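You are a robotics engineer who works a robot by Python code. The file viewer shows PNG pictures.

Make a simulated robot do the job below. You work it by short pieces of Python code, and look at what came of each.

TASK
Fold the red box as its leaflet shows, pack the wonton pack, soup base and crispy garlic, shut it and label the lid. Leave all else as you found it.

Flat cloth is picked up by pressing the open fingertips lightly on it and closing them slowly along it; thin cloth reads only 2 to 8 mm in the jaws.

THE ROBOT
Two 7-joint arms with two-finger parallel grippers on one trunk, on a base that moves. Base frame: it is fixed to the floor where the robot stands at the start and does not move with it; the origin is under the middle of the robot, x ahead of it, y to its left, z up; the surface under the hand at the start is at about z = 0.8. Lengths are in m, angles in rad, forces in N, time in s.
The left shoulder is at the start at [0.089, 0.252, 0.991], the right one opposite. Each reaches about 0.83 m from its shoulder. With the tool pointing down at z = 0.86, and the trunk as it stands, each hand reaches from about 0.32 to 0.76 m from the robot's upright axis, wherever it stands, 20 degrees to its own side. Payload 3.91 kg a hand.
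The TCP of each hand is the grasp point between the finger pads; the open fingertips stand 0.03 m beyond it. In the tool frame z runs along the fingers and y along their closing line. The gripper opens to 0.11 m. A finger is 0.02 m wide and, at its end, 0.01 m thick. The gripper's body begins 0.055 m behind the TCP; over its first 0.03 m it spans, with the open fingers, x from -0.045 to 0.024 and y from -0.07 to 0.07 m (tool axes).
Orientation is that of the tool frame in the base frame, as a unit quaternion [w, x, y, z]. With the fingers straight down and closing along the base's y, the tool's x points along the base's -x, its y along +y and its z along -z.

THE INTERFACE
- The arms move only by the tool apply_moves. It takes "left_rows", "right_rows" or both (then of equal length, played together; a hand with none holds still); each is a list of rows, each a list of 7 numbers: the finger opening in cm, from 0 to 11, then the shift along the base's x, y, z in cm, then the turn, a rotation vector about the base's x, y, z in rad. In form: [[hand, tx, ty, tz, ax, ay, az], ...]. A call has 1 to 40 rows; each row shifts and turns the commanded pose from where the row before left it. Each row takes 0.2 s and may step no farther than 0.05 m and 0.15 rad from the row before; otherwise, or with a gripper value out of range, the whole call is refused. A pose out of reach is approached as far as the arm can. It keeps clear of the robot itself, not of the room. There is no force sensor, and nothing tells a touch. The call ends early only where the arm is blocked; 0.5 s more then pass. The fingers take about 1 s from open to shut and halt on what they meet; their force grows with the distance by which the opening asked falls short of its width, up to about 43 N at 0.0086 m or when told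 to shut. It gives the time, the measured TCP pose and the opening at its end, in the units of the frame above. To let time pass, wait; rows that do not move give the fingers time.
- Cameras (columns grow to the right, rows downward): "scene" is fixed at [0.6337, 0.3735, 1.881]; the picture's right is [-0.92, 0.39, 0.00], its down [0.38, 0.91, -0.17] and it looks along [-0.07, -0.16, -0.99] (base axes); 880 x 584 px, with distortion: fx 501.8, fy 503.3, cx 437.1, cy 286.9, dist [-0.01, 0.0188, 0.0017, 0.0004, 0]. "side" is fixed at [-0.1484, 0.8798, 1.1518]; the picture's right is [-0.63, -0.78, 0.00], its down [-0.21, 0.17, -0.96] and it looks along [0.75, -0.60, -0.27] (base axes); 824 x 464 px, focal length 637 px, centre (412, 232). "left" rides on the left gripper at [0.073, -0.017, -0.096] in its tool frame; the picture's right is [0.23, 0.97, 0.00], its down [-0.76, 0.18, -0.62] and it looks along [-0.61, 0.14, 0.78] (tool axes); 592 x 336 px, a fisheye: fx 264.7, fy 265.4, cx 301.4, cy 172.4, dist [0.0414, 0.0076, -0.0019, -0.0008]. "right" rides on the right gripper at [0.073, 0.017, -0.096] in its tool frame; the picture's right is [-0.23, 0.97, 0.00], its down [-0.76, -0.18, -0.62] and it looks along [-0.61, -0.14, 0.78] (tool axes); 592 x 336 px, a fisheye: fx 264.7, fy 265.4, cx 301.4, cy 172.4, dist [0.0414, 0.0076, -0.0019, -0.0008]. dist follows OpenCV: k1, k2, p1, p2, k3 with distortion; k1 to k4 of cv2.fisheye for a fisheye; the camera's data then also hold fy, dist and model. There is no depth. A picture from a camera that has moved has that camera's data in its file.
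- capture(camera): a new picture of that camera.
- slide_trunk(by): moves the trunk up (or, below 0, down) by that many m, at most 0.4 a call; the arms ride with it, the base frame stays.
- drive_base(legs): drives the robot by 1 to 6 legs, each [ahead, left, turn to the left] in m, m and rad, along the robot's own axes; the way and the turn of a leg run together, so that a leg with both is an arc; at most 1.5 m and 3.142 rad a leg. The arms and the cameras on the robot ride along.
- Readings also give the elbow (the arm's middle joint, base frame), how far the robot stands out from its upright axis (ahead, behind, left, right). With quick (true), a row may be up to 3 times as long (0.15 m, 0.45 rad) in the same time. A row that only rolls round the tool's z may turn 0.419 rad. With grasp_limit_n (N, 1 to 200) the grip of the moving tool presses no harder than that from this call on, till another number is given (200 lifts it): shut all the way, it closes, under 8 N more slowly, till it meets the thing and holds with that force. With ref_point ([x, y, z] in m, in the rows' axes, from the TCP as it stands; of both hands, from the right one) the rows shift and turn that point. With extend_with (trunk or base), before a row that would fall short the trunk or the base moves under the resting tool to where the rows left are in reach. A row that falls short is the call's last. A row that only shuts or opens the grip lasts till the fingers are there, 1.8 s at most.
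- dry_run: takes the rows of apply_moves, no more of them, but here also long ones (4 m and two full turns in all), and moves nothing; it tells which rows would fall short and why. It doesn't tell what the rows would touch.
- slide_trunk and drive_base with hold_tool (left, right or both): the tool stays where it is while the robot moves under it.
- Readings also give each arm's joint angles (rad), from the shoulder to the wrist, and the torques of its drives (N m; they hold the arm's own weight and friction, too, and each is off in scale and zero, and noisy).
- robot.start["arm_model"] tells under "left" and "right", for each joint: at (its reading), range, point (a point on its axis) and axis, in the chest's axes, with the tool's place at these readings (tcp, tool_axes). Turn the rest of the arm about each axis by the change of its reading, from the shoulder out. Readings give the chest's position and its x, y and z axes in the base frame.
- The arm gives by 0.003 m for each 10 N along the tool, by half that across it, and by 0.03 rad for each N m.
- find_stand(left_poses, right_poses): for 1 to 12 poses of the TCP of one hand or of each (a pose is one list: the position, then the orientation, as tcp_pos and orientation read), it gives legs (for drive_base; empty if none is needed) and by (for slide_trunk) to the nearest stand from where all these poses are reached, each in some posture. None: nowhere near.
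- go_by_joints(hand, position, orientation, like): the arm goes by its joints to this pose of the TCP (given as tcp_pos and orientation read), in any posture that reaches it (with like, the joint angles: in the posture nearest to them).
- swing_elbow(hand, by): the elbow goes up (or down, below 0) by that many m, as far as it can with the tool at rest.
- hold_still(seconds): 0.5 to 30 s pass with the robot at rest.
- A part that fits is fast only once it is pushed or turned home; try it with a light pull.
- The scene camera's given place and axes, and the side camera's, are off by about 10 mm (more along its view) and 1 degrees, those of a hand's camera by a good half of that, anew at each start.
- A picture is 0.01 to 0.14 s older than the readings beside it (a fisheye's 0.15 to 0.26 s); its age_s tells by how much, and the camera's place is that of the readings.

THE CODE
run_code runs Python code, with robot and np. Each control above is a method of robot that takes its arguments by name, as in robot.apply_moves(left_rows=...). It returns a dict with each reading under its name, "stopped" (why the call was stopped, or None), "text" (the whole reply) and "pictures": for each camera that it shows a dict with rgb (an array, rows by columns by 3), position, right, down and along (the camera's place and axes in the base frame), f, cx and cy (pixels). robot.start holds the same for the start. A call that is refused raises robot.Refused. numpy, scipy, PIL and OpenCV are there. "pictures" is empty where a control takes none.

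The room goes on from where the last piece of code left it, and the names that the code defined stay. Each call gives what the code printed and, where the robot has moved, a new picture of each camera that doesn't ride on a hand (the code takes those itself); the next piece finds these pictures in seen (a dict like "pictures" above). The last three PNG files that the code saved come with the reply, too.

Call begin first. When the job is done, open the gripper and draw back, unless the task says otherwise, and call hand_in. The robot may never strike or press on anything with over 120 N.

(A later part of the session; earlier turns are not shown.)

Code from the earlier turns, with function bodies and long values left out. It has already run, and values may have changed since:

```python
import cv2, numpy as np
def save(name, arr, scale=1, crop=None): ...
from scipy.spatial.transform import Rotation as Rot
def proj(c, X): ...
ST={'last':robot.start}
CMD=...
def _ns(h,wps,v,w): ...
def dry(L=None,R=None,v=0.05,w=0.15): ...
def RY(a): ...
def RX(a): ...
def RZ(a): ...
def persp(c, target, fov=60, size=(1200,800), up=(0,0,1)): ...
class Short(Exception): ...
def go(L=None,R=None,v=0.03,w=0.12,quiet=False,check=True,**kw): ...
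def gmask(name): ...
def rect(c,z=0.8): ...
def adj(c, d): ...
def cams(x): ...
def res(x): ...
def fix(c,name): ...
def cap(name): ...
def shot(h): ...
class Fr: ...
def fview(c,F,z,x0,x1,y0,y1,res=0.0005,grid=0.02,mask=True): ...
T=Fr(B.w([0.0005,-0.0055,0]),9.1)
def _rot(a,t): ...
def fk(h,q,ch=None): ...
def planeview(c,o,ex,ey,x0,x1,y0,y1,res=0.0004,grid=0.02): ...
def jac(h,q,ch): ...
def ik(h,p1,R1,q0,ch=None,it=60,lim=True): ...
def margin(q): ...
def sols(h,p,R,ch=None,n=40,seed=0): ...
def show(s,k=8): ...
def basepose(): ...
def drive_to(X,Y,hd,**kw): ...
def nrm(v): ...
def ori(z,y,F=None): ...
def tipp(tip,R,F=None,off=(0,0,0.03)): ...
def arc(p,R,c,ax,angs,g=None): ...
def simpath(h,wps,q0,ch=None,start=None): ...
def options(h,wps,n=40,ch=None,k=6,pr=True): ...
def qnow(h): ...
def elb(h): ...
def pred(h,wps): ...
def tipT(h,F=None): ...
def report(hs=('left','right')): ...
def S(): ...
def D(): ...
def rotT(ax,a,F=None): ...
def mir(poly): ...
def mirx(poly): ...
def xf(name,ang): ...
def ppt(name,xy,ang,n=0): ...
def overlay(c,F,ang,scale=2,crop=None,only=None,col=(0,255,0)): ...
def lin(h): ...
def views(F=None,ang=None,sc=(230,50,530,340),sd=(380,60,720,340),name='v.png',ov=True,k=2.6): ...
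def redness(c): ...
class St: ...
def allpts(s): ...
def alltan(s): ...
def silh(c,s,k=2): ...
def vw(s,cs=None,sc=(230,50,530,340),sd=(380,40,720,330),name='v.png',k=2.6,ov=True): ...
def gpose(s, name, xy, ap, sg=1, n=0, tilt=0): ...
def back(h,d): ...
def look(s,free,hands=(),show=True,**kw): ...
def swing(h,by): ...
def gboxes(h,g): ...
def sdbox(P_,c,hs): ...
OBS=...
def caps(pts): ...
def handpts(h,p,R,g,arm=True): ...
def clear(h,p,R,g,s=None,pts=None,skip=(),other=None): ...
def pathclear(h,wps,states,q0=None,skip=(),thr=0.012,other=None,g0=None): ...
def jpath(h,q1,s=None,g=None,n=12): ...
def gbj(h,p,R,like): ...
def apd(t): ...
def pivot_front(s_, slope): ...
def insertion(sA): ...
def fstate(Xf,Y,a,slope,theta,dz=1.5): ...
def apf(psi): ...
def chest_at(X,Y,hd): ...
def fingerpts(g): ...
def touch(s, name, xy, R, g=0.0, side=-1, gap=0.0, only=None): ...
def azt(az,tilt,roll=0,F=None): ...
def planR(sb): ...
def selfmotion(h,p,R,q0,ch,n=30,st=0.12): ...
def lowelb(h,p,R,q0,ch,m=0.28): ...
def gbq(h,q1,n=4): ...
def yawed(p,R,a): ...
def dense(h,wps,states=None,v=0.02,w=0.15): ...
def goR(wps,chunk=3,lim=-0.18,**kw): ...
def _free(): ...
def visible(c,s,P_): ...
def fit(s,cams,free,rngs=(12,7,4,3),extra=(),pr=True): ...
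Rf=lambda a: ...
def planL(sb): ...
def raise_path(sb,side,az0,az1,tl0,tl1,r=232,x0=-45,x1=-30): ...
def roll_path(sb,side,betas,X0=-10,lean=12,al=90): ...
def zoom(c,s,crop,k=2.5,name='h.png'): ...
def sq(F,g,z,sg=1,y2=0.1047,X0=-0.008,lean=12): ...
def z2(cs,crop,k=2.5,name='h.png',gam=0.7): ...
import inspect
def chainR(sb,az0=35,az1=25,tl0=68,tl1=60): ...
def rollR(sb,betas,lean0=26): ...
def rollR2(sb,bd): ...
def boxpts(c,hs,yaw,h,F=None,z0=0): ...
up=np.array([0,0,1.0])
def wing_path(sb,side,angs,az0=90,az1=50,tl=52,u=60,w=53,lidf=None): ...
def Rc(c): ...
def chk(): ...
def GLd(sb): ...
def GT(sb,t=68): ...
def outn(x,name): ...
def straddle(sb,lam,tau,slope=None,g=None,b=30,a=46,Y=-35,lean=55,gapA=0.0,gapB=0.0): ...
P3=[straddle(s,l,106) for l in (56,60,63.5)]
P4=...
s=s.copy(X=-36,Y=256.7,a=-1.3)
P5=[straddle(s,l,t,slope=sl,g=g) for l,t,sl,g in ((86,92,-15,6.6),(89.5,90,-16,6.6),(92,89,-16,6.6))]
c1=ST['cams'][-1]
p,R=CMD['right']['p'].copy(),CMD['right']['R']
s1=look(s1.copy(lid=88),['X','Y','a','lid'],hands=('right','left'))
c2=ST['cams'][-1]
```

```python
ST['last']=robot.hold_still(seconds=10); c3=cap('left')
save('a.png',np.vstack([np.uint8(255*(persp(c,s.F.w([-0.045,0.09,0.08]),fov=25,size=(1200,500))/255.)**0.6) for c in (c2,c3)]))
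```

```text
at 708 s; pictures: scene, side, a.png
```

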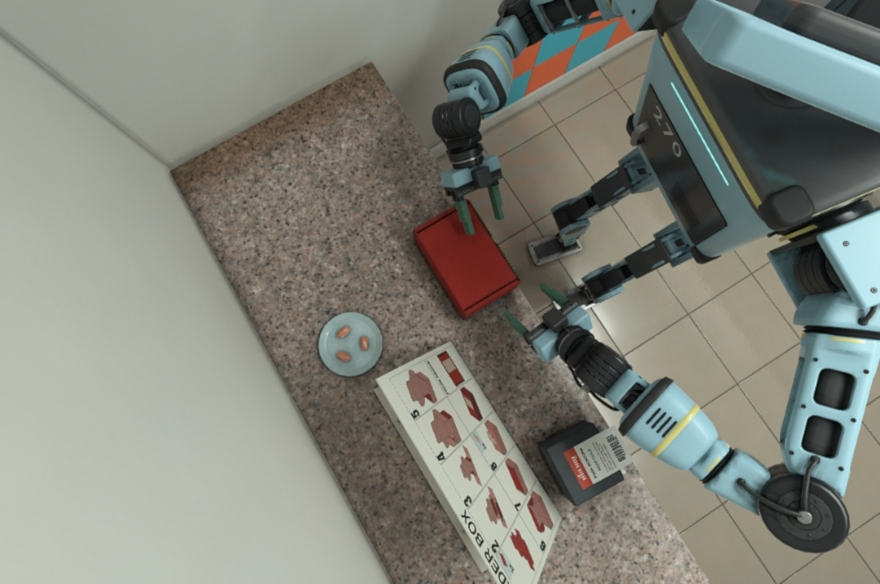

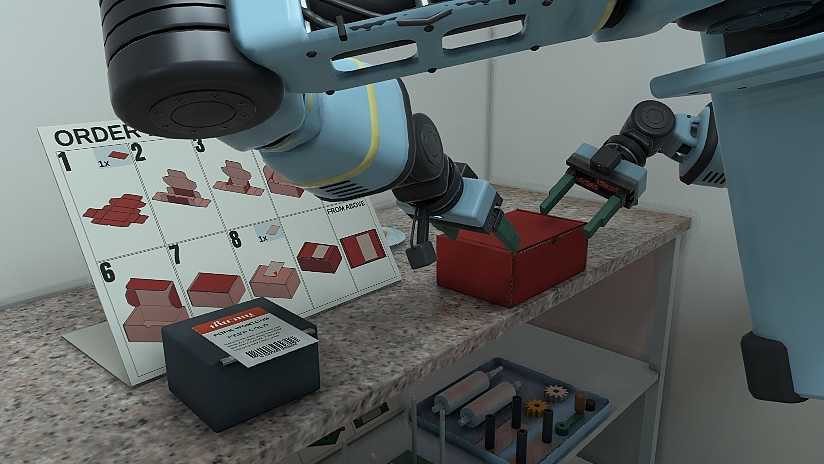

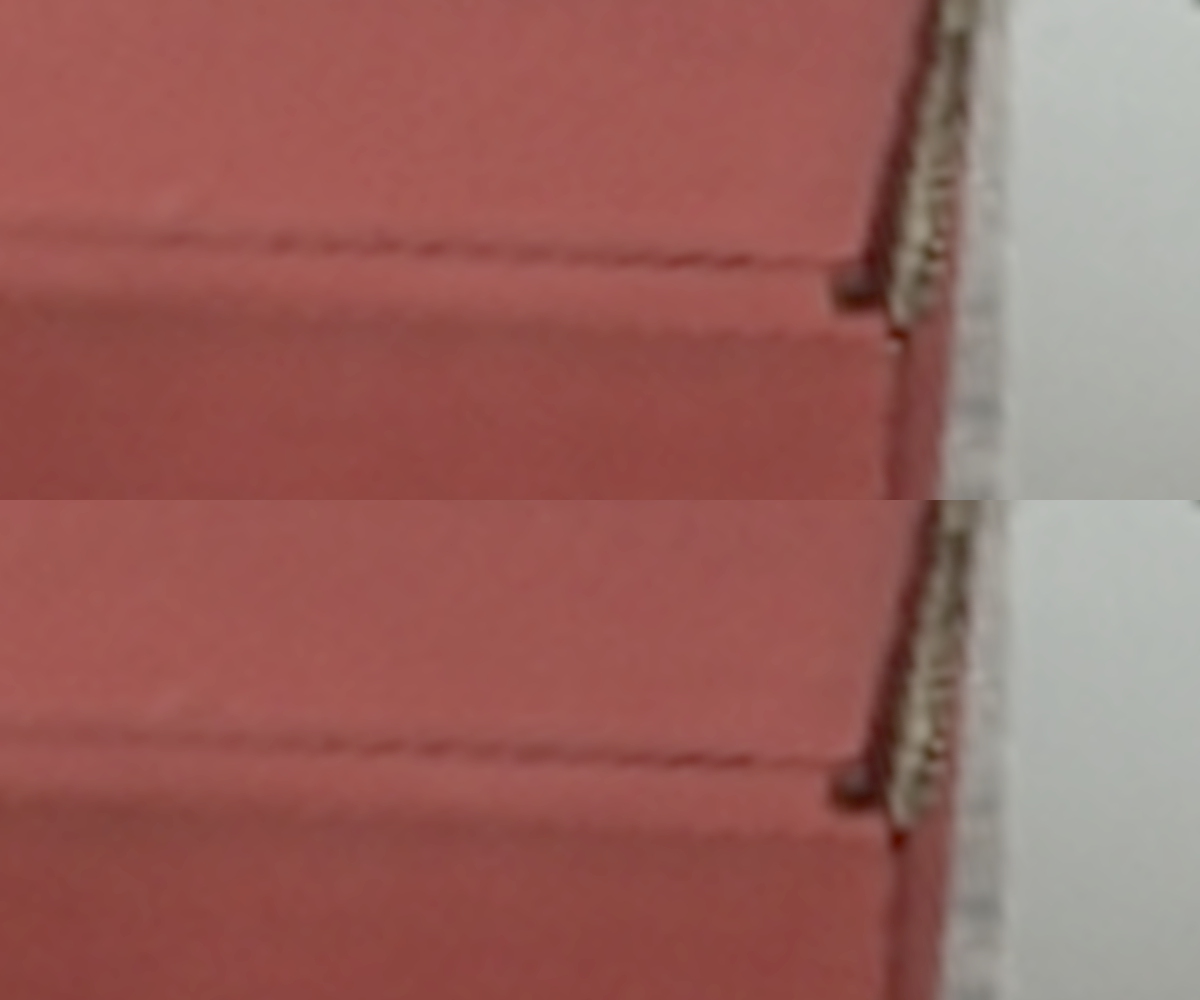

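```python
s=s1.copy(lid=90,back=89.8,tuck=89,front=89,wingL=93,wingR=90.5); F=s.F
OBS.pop('goods',None)
p,R=CMD['right']['p'].copy(),CMD['right']['R']; R2=azt(25,45,0,F)
wp=[(p+F.R.apply([0,-0.06,0.03]),R,4),(tipp([-0.06,-0.21,0.13],R2,F),R2,4)]
pathclear('right',*dense('right',wp,s),thr=0.03)
goR(wp,v=0.03)
Rv=azt(-20,42,0); p,R=CMD['left']['p'].copy(),CMD['left']['R']
wp=[(p+T.R.apply([0,0.02,0.04]),R,8),(tipp([-0.01,0.50,0.15],Rv),Rv,11)]
pathclear('left',*dense('left',wp,s),thr=0.03)
go(L=wp,v=0.03)
c1=shot('left')
save('a.png',cv2.resize(c1['rgb'],None,fx=3,fy=3,interpolation=cv2.INTER_CUBIC)[::-1,::-1].copy())
```

```text
right margin 0.19 qend [ 0.31  0.94 -0.2   2.33  0.85 -1.08  0.17] elb [-0.51 -0.16  0.21] minY -0.16 | close: f+/front 21@0, f-/lid 23@0, f+/lid 24@0, f+/tuck 24@0, f-/tuck 29@0
right tipT [-98.2  48.6 130.1] errT [1.8 0.9 0.2] aerr [-0.003 -0.    -0.   ] gap 0.0401 q [ 0.31  0.92 -0.19  2.33  0.85 -1.1   0.15] elb [-0.51 -0.15  0.21]
left margin 0.10 qend [ 1.49  1.07 -1.54  2.41  0.51 -1.25  1.31] elb [-0.19  0.85  0.34] minY 0.85 | close: 
left tipT [ -9.6 498.6 149.2] errT [ 0.3 -1.4 -0.8] aerr [ 0.001 -0.003  0.   ] gap 0.11 q [ 1.49  1.07 -1.54  2.41  0.5  -1.26  1.31] elb [-0.19  0.85  0.34]
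at 716 s; pictures: scene, side, a.png
```

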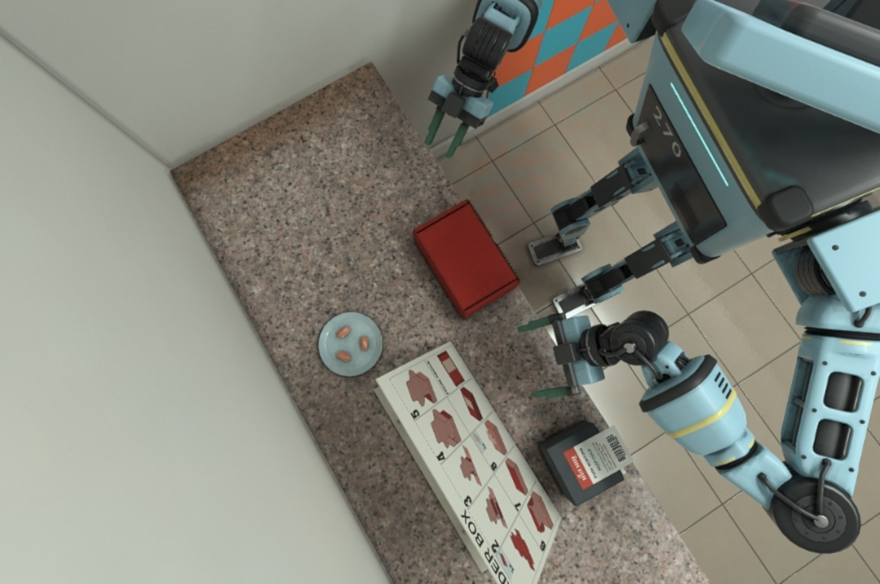

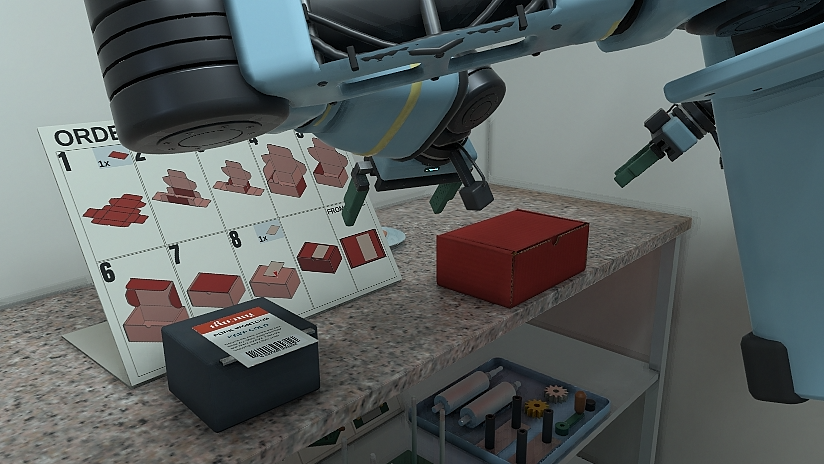

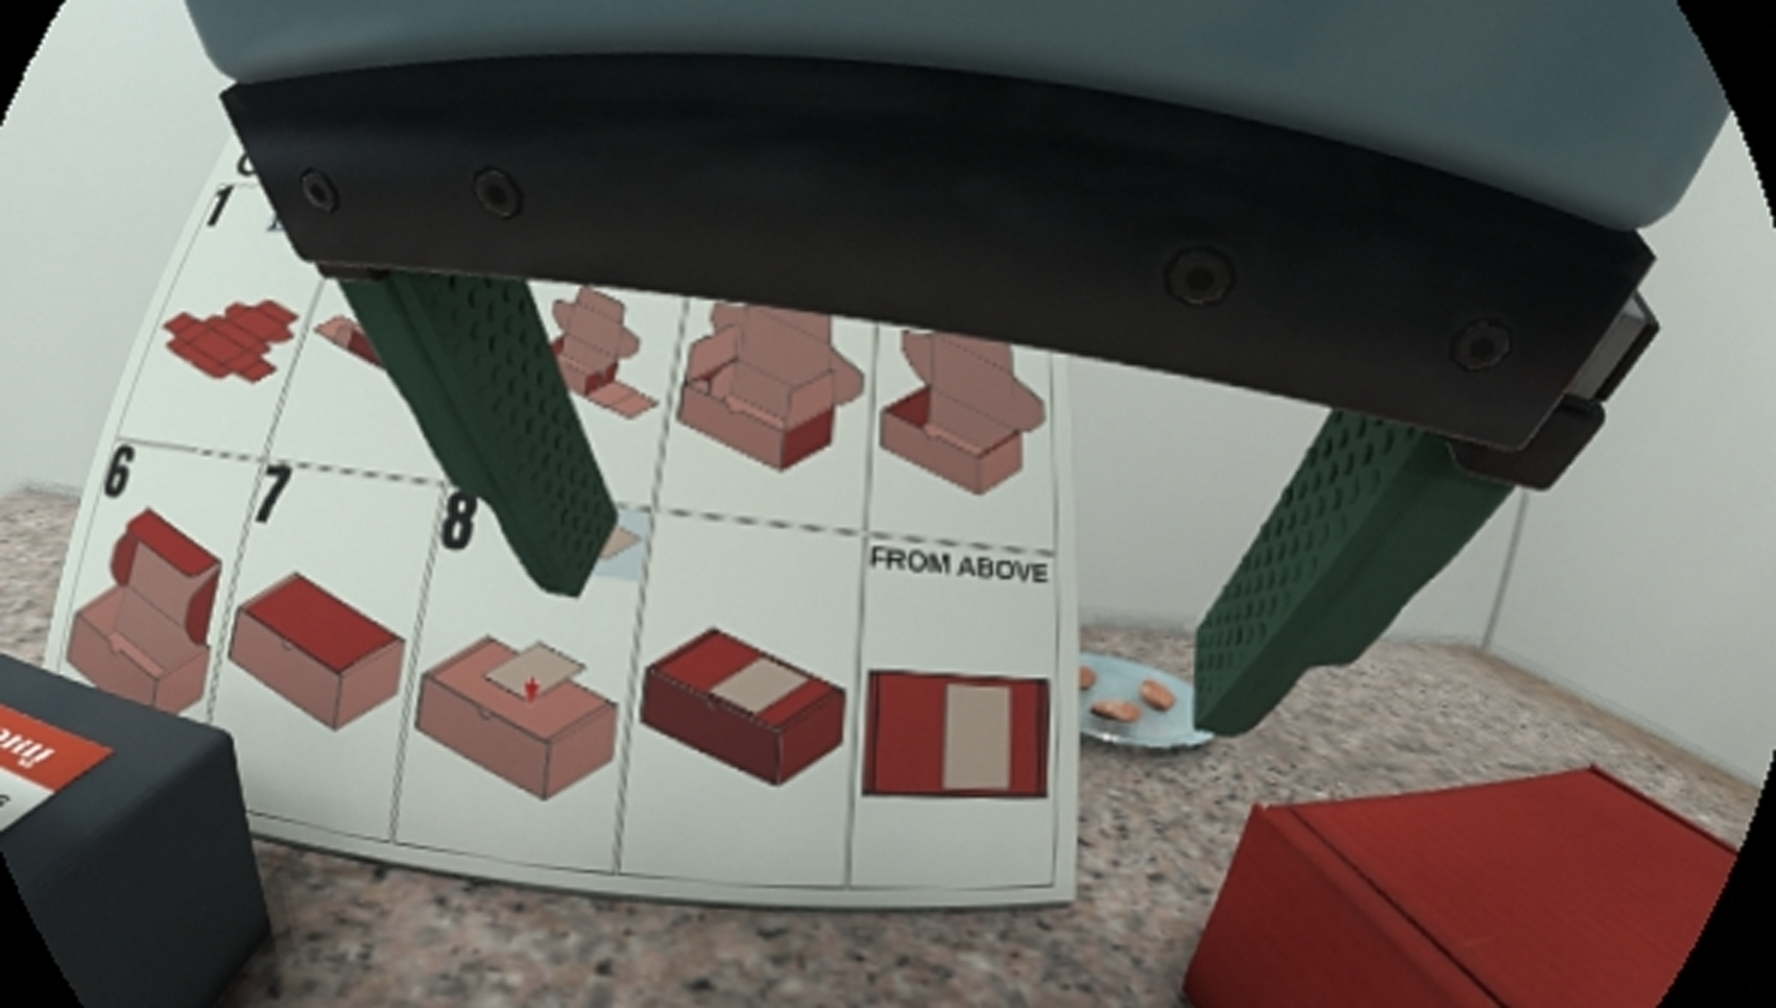

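```python
drive_to(-0.62,0.50,-9.2); report()
Rv=azt(-10,50,0)
wp=[(tipp([-0.135,0.72,0.125],Rv),Rv,11)]
pathclear('left',*dense('left',wp,s),thr=0.04)
go(L=wp,v=0.03); cA=shot('left')
Rv=azt(-10,58,0)
wp=[(tipp([-0.15,0.72,0.05],Rv),Rv,11)]
pathclear('left',*dense('left',wp,s),thr=0.04)
go(L=wp,v=0.03); cB=shot('left'); cS=cap('scene'); cD=cap('side')
save('a.png',np.vstack([np.uint8(255*(persp(c,T.w([-0.06,0.733,0.07]),fov=50,size=(1400,600))/255.)**0.6) for c in (cA,cB)]))
save('b.png',np.hstack([fview(c,T,0.077,-0.12,0.06,0.66,0.81,res=0.00025,grid=0.01) for c in (cA,cS,cD)]))
z2([cD],(150,280,340,440),k=6,name='c.png')
```

```text
None (array([-0.616,  0.495]), np.float64(-9.4))
left tipT [-137.3  628.5  149.8] errT [0. 0. 0.] aerr [0. 0. 0.] gap 0.11 q [ 1.49  1.07 -1.54  2.41  0.51 -1.25  1.31] elb [-0.32  0.98  0.35]
right tipT [-225.3  177.5  129.6] errT [0. 0. 0.] aerr [0. 0. 0.] gap 0.0401 q [ 0.31  0.92 -0.19  2.33  0.85 -1.1   0.15] elb [-0.64 -0.02  0.21]
left margin 0.07 qend [ 1.33  1.31 -1.59  2.44  0.15 -1.12  1.51] elb [-0.39  1.03  0.35] minY 0.99 | close: 
left tipT [-134.6  719.4  125.3] errT [ 0.5 -0.6  0.4] aerr [ 0.001  0.003 -0.004] gap 0.11 q [ 1.3   1.31 -1.56  2.44  0.15 -1.12  1.49] elb [-0.39  1.03  0.35]
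left margin 0.10 qend [ 1.06  1.22 -1.66  2.29 -0.38 -1.1   1.78] elb [-0.39  1.02  0.31] minY 1.02 | close: f+/disp 31@2
left tipT [-148.8  720.5   49.3] errT [ 1.2  0.5 -0.6] aerr [ 0.006  0.001 -0.004] gap 0.11 q [ 1.08  1.22 -1.67  2.29 -0.38 -1.1   1.78] elb [-0.39  1.02  0.31]
at 721 s; pictures: scene, side, a.png, b.png, c.png
```

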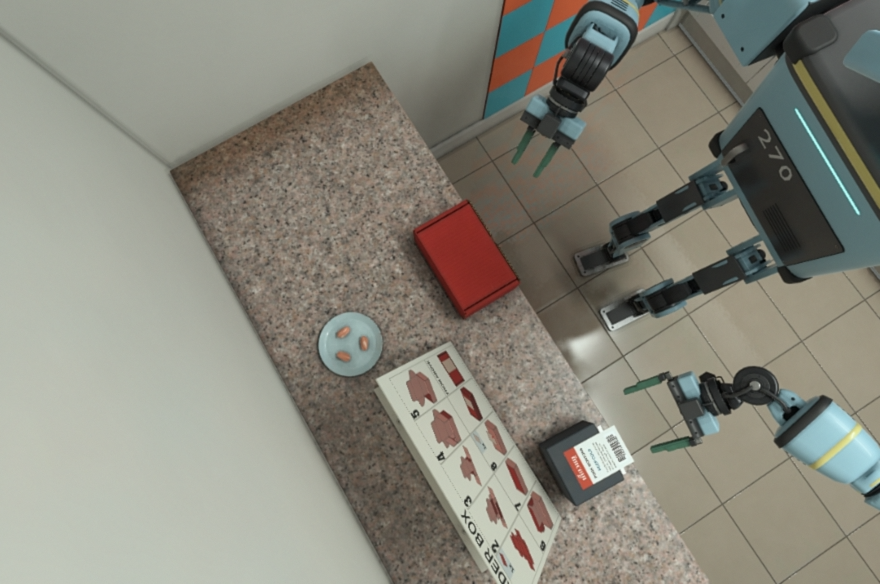

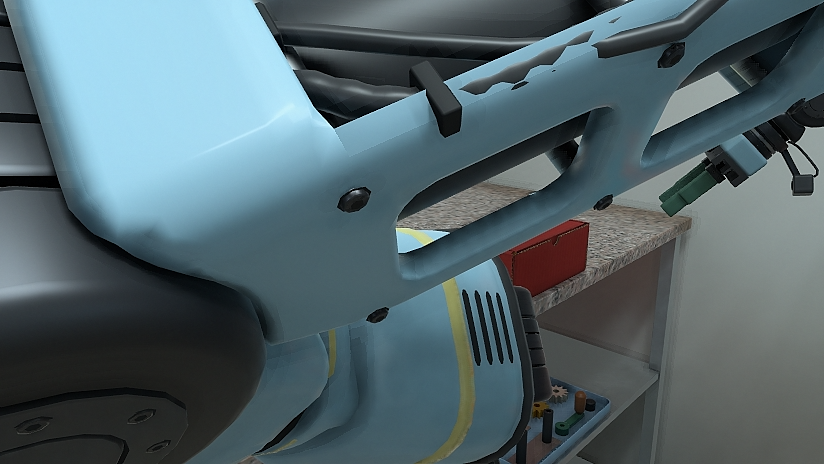

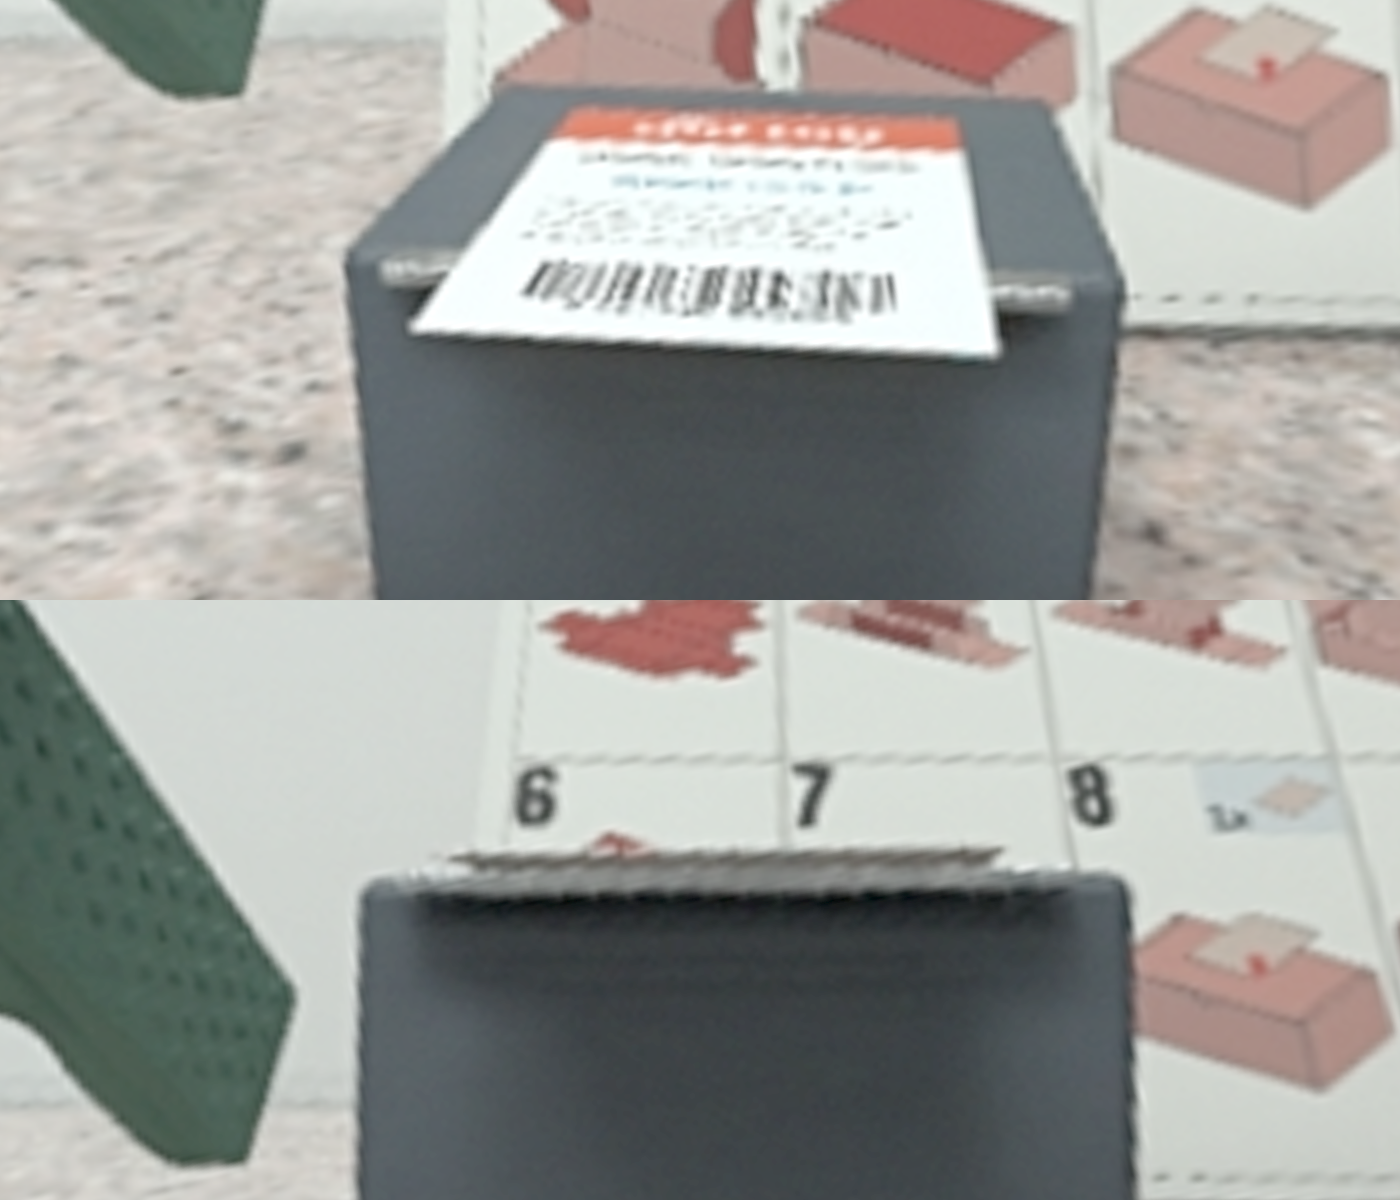

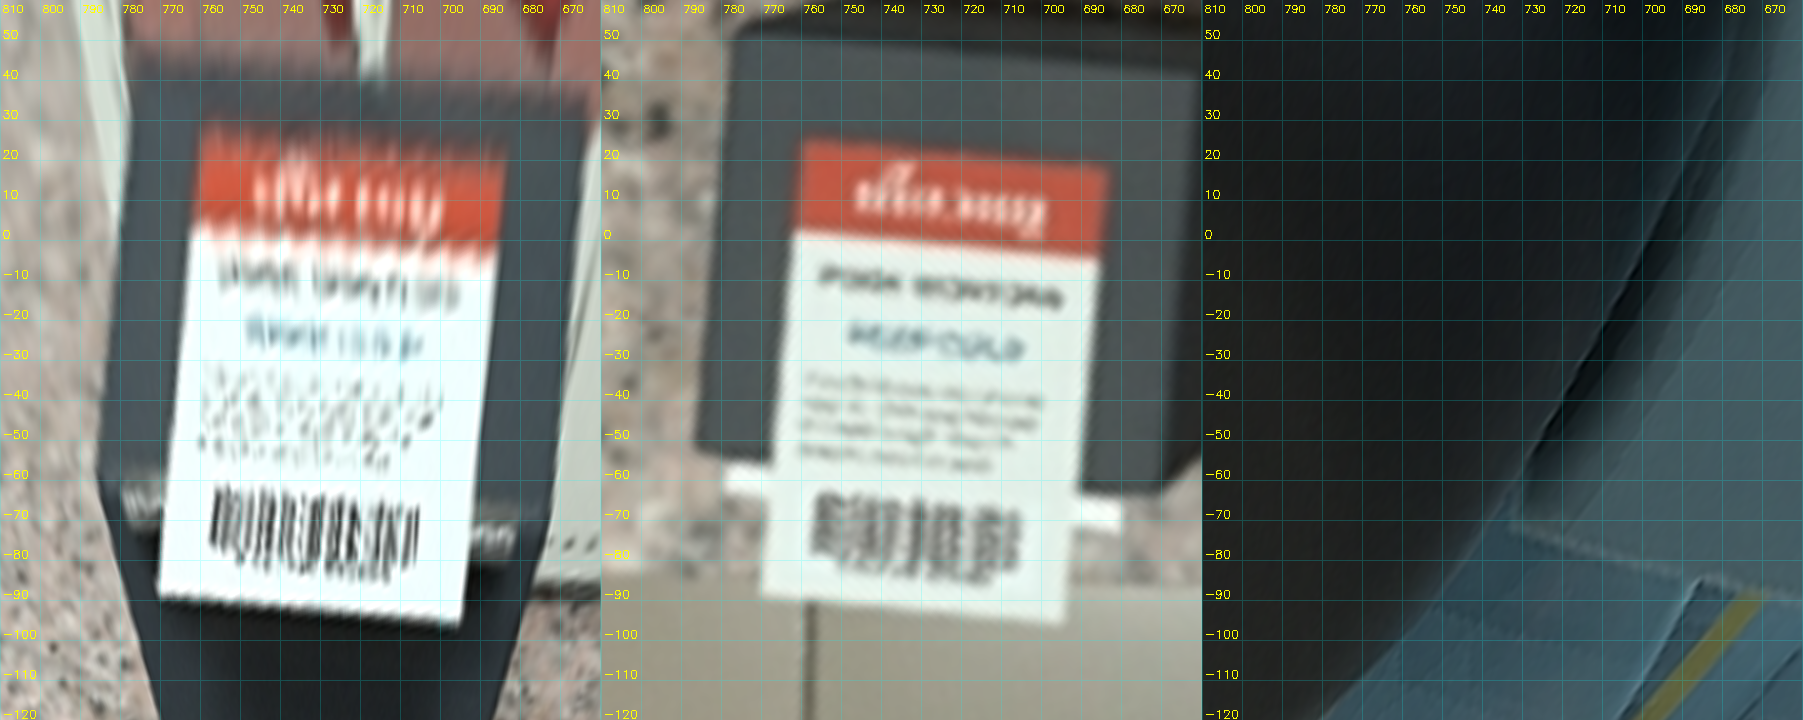

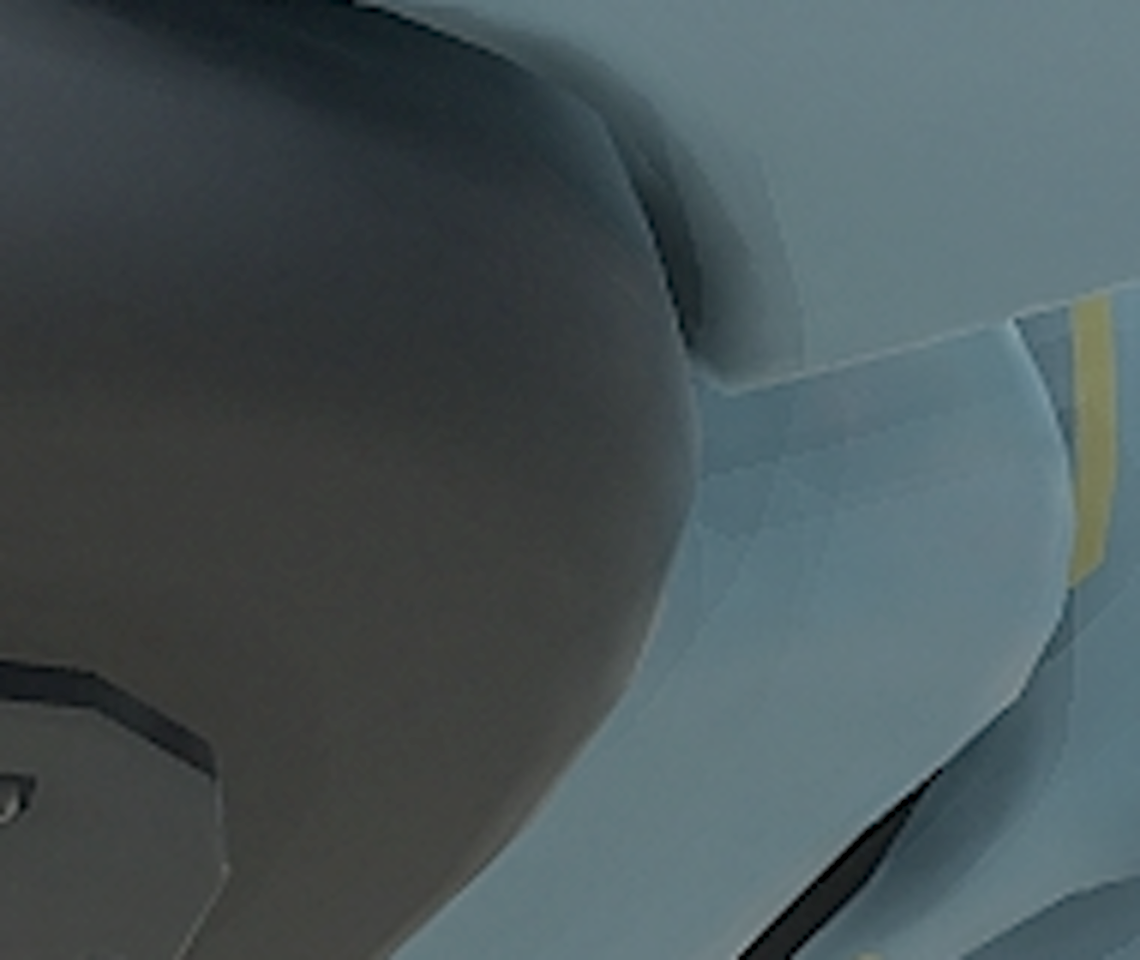

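```python
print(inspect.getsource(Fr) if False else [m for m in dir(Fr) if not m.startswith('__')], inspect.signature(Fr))
LC=np.array([-0.0354,0.7271,0.077]); La=-5.6; LL,LW=0.1145,0.0765
RL=T.R*RZ(La); PL=T.w(LC)
def lab_grasp(P,Rl,sg,depth=0.012,az=0,yoff=0):
    zt=RZ(az).apply([1,0,0]); yt=np.array([0,0,sg*1.0]); M=np.column_stack([np.cross(yt,zt),yt,zt]); R=Rl*Rot.from_matrix(M)
    return P+Rl.apply([-LL/2+depth,yoff,0])-R.apply([0,0,0.03]),R
F=s.F
th=6.5; RLb=F.R*RY(th); far=F.w([0.0015+LL/2,-0.019,0.0815]); PLb=far-RLb.apply([LL/2,0,0])
print('near end z',F.l(PLb-RLb.apply([LL/2,0,0])))
for sg in (1,-1):
    p,R=lab_grasp(PL,RL,sg); print('sg',sg,'cam dir',np.round(T.R.inv().apply(R.apply([1,0,0])),2))
    o,ok=simpath('left',[(p-R.apply([0,0,0.06]),R,0),(p,R,0)],qnow('left')); print(' direct',ok,np.round(o[-1][0],2),'m %.2f'%min(margin(x[0]) for x in o),np.round(T.l(o[-1][1][3]),2))
    options('left',[(p-R.apply([0,0,0.05]),R,0),(p,R,0)],k=4)
    pb,Rb=lab_grasp(PLb,RLb,sg)
    for st in ((-0.64,0.33,-9.4),(-0.68,0.30,-9.4)):
        print('  place from',st); options('left',[(pb+0.04*up,Rb,0),(pb,Rb,0),(pb-Rb.apply([0,0,0.04]),Rb,0)],k=3,ch=chest_at(*st))
```

```text
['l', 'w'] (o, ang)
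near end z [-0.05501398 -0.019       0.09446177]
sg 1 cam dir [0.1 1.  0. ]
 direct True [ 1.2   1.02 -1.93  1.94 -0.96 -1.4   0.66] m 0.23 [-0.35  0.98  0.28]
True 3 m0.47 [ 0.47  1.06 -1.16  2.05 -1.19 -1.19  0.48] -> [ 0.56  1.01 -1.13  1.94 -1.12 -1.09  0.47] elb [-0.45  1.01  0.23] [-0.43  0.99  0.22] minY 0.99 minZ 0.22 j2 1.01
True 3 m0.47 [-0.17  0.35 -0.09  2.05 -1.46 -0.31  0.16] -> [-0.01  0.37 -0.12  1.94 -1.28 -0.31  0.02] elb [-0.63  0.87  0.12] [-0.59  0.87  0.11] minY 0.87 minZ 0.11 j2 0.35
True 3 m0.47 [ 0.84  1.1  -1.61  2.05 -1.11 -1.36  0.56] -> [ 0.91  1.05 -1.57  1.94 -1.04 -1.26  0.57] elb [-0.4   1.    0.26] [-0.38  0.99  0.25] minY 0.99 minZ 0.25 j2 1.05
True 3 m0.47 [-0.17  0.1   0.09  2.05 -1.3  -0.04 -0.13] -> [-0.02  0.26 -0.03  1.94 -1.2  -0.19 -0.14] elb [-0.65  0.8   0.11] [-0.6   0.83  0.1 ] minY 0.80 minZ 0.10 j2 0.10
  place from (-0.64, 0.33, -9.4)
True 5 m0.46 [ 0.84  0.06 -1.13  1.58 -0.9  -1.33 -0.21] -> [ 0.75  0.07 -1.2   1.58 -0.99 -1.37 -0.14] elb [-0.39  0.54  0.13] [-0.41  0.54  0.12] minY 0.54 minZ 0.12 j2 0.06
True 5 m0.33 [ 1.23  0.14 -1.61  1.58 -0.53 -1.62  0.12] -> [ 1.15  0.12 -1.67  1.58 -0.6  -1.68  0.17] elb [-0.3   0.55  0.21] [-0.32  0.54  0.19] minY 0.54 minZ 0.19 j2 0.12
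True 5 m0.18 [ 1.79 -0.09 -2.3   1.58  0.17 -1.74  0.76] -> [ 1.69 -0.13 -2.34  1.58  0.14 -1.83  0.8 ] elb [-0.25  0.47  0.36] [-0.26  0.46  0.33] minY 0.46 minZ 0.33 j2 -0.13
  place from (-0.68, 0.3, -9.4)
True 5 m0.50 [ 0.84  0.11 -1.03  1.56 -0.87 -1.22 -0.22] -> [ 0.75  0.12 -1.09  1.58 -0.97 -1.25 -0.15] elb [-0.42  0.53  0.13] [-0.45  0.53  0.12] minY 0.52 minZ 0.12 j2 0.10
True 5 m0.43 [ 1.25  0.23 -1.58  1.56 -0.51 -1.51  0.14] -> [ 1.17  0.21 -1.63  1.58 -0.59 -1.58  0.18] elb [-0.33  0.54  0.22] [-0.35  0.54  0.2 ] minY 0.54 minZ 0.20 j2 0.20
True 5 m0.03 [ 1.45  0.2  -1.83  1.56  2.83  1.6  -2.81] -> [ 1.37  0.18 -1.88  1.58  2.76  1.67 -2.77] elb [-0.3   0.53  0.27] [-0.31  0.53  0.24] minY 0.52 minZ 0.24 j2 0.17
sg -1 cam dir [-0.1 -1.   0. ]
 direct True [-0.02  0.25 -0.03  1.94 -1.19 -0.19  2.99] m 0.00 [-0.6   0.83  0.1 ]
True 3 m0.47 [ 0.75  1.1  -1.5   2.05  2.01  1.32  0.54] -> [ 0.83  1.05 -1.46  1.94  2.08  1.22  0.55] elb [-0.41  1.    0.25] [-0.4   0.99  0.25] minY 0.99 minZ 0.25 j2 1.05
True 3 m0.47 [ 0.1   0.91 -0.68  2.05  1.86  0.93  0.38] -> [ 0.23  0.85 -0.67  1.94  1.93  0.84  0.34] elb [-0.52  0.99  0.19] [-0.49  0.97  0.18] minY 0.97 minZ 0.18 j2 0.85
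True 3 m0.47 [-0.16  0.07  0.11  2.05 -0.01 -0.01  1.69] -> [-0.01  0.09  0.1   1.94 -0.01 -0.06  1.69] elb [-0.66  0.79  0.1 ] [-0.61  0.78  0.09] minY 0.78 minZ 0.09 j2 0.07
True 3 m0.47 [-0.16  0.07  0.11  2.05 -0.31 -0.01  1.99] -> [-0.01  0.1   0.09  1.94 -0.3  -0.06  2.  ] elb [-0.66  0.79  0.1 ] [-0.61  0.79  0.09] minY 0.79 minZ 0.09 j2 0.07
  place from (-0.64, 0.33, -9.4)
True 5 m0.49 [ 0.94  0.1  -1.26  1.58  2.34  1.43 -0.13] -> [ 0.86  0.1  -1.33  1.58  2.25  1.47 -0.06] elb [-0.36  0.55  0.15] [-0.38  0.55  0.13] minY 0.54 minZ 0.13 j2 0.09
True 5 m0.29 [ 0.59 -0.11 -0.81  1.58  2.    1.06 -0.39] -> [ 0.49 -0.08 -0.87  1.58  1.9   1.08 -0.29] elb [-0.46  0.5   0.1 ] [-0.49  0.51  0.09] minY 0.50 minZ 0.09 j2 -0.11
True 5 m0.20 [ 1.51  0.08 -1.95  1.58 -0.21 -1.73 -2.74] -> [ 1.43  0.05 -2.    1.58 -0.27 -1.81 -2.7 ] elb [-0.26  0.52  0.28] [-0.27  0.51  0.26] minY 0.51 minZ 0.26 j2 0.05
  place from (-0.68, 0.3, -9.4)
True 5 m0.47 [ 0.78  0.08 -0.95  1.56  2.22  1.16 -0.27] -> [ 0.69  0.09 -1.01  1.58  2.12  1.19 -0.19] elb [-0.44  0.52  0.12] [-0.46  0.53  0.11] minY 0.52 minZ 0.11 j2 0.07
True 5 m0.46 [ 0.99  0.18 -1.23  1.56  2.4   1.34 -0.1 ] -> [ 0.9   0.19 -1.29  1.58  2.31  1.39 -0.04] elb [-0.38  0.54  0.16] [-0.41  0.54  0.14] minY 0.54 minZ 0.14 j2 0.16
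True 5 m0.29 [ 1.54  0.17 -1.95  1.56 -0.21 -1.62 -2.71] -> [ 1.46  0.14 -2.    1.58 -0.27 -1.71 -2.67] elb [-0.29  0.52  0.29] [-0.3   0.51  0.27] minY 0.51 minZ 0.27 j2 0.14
at 721 s; pictures: none, as the robot has not moved
```

```python
OBS['disp']=np.concatenate([boxpts((-0.004,0.724),(0.056,0.06),La,0.076),boxpts((-0.004,0.724),(0.056,0.06),La,0.02,z0=0.03),boxpts((-0.064,0.73),(0.005,0.05),La,0.004,z0=0.072)])
pL,RLg=lab_grasp(PL,RL,1)
wp=[(pL-RLg.apply([0,0,0.06]),RLg,2.0),(pL-RLg.apply([0,0,0.025]),RLg,2.0)]
swing('left',-0.04)
pathclear('left',*dense('left',wp+[(pL,RLg,2.0)],s),thr=0.03)
go(L=wp,v=0.02); cC=shot('left'); cS=cap('scene')
def lab_ov(c,P,Rl,k=3):
    im=cv2.resize(c['rgb'],None,fx=k,fy=k,interpolation=cv2.INTER_CUBIC); im=np.uint8(255*(im/255.)**0.7).copy()
    cr=np.array([[-1,-1,0],[-1,1,0],[1,1,0],[1,-1,0],[-1,-1,0]])*[LL/2,LW/2,0]
    pts=np.concatenate([np.linspace(cr[i],cr[i+1],12) for i in range(4)])
    for u,v in (proj(c,P+Rl.apply(pts))+0.5)*k-0.5: cv2.circle(im,(int(round(u)),int(round(v))),1,(0,255,0),-1)
    return im
save('a.png',lab_ov(cC,PL,RL))
```

```text
left tipT [-148.7  720.9   49.4] errT [ 1.3  0.7 -0.5] aerr [0.007 0.003 0.001] gap 0.11 q [ 0.6   1.19 -1.14  2.28 -0.35 -1.04  1.58] elb [-0.43  1.02  0.28]
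left margin 0.23 qend [ 0.76  1.04 -1.39  1.94 -1.08 -1.2   0.54] elb [-0.4   0.99  0.24] minY 0.99 | close: f-/disp 13@14, f+/disp 16@14
left tipT [-105.   735.    76.6] errT [ 0.3  0.9 -0.3] aerr [0.001 0.001 0.004] gap 0.0202 q [ 0.69  1.06 -1.36  1.99 -1.11 -1.23  0.52] elb [-0.42  1.    0.24]
at 727 s; pictures: scene, side, a.png
```

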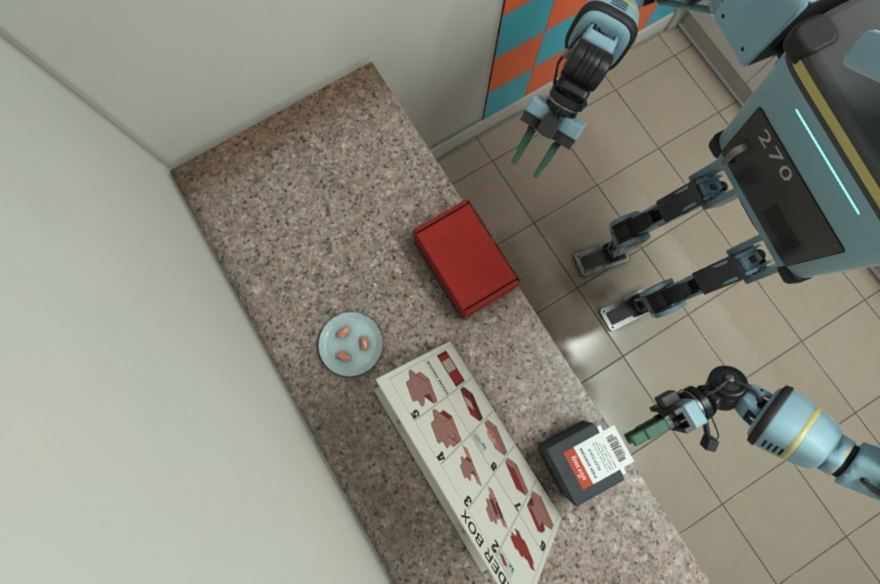

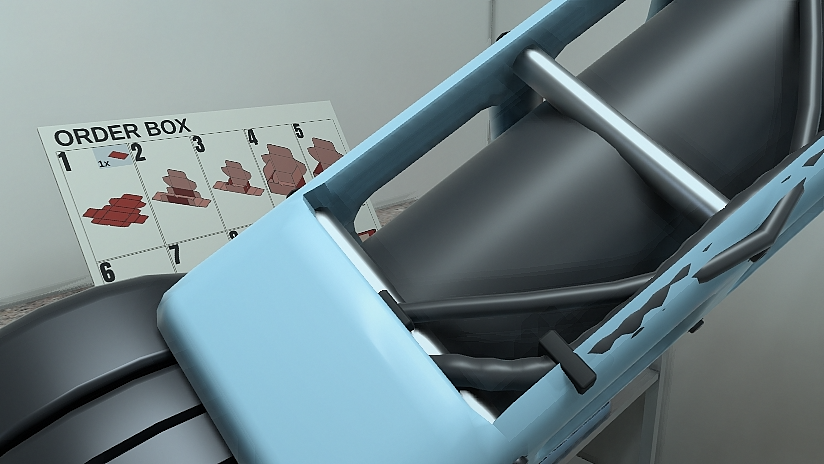

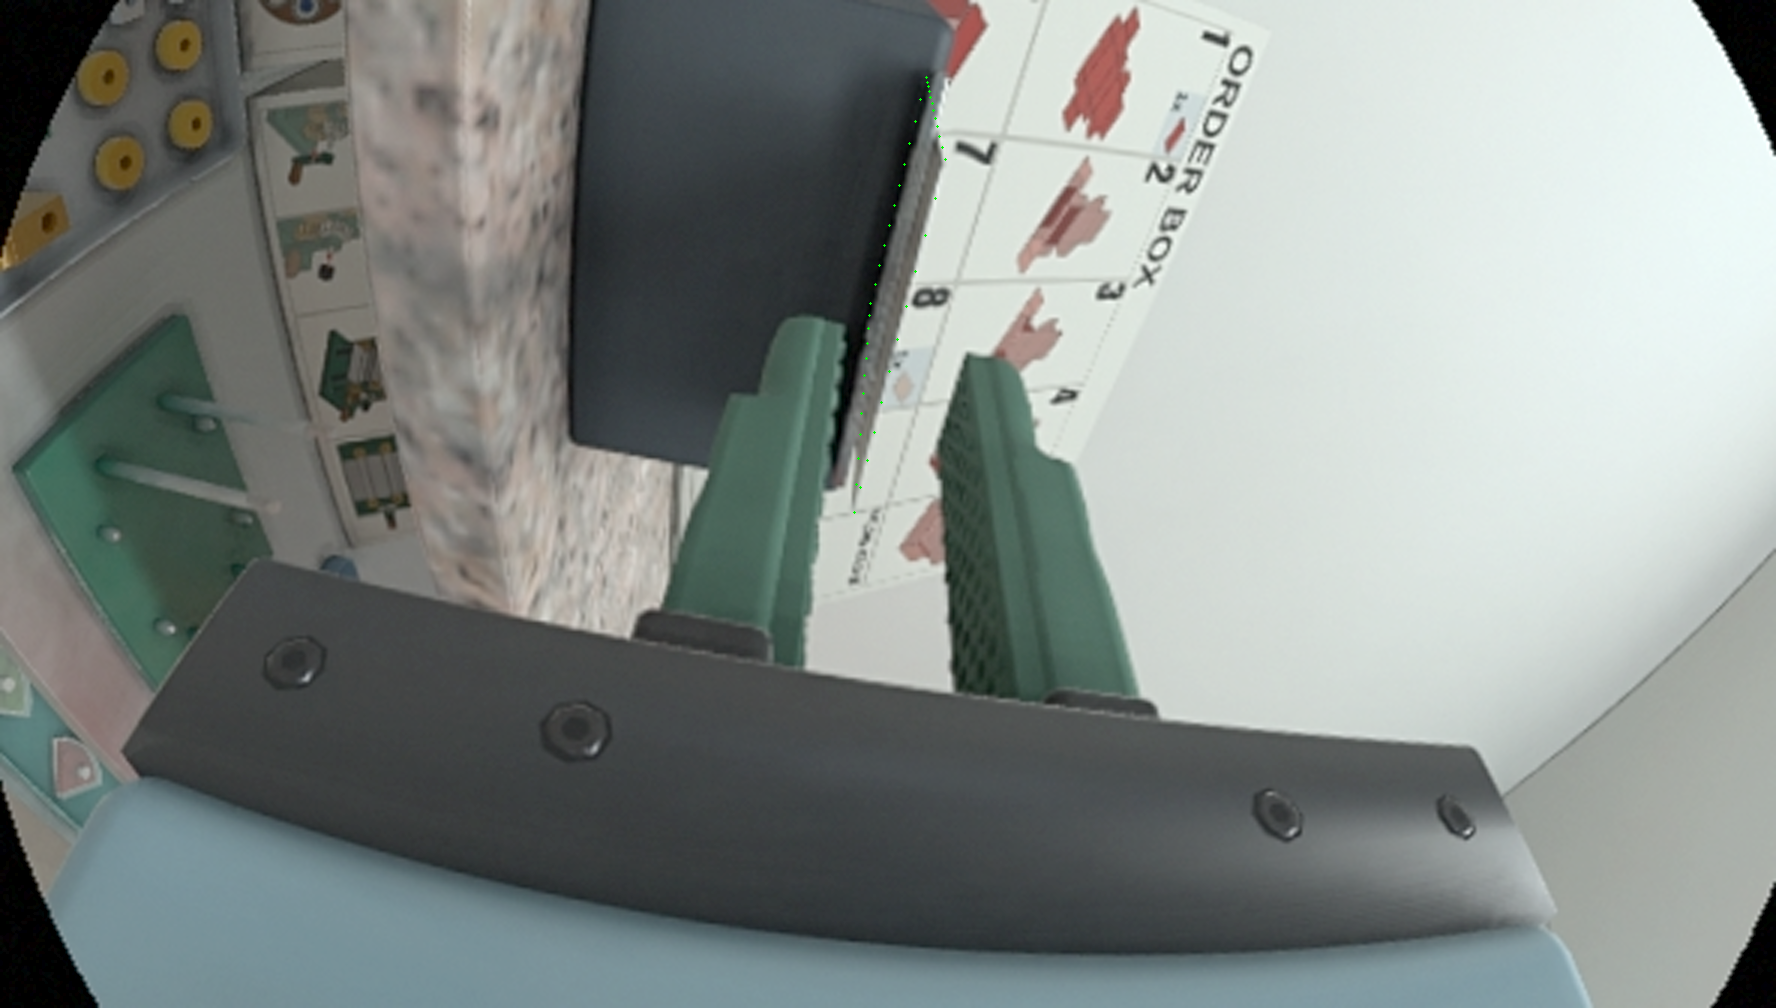

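```python
pL,RLg=lab_grasp(PL+[0,0,0.0001],RL,1,depth=0.013)
go(L=[(pL,RLg,2.0)],v=0.008)
go(L=[(pL,RLg,0.7)],quiet=True); c1=shot('left')
go(L=[(pL,RLg,0.0)],quiet=True); c2=shot('left'); report(['left'])
z2([c1,c2],(230,20,360,200),k=6)
```

```text
left tipT [-77.9 731.9  76.1] errT [ 1.5  0.4 -0.9] aerr [0.001 0.001 0.004] gap 0.0202 q [ 0.75  1.03 -1.37  1.93 -1.08 -1.18  0.53] elb [-0.4   0.99  0.24]
left tipT [-78.  732.   76.4] errT [ 1.4  0.4 -0.6] aerr [0.001 0.001 0.004] gap 0.0002 q [ 0.75  1.04 -1.37  1.93 -1.08 -1.18  0.53] elb [-0.4   0.99  0.24]
at 730 s; pictures: scene, side, h.png
```

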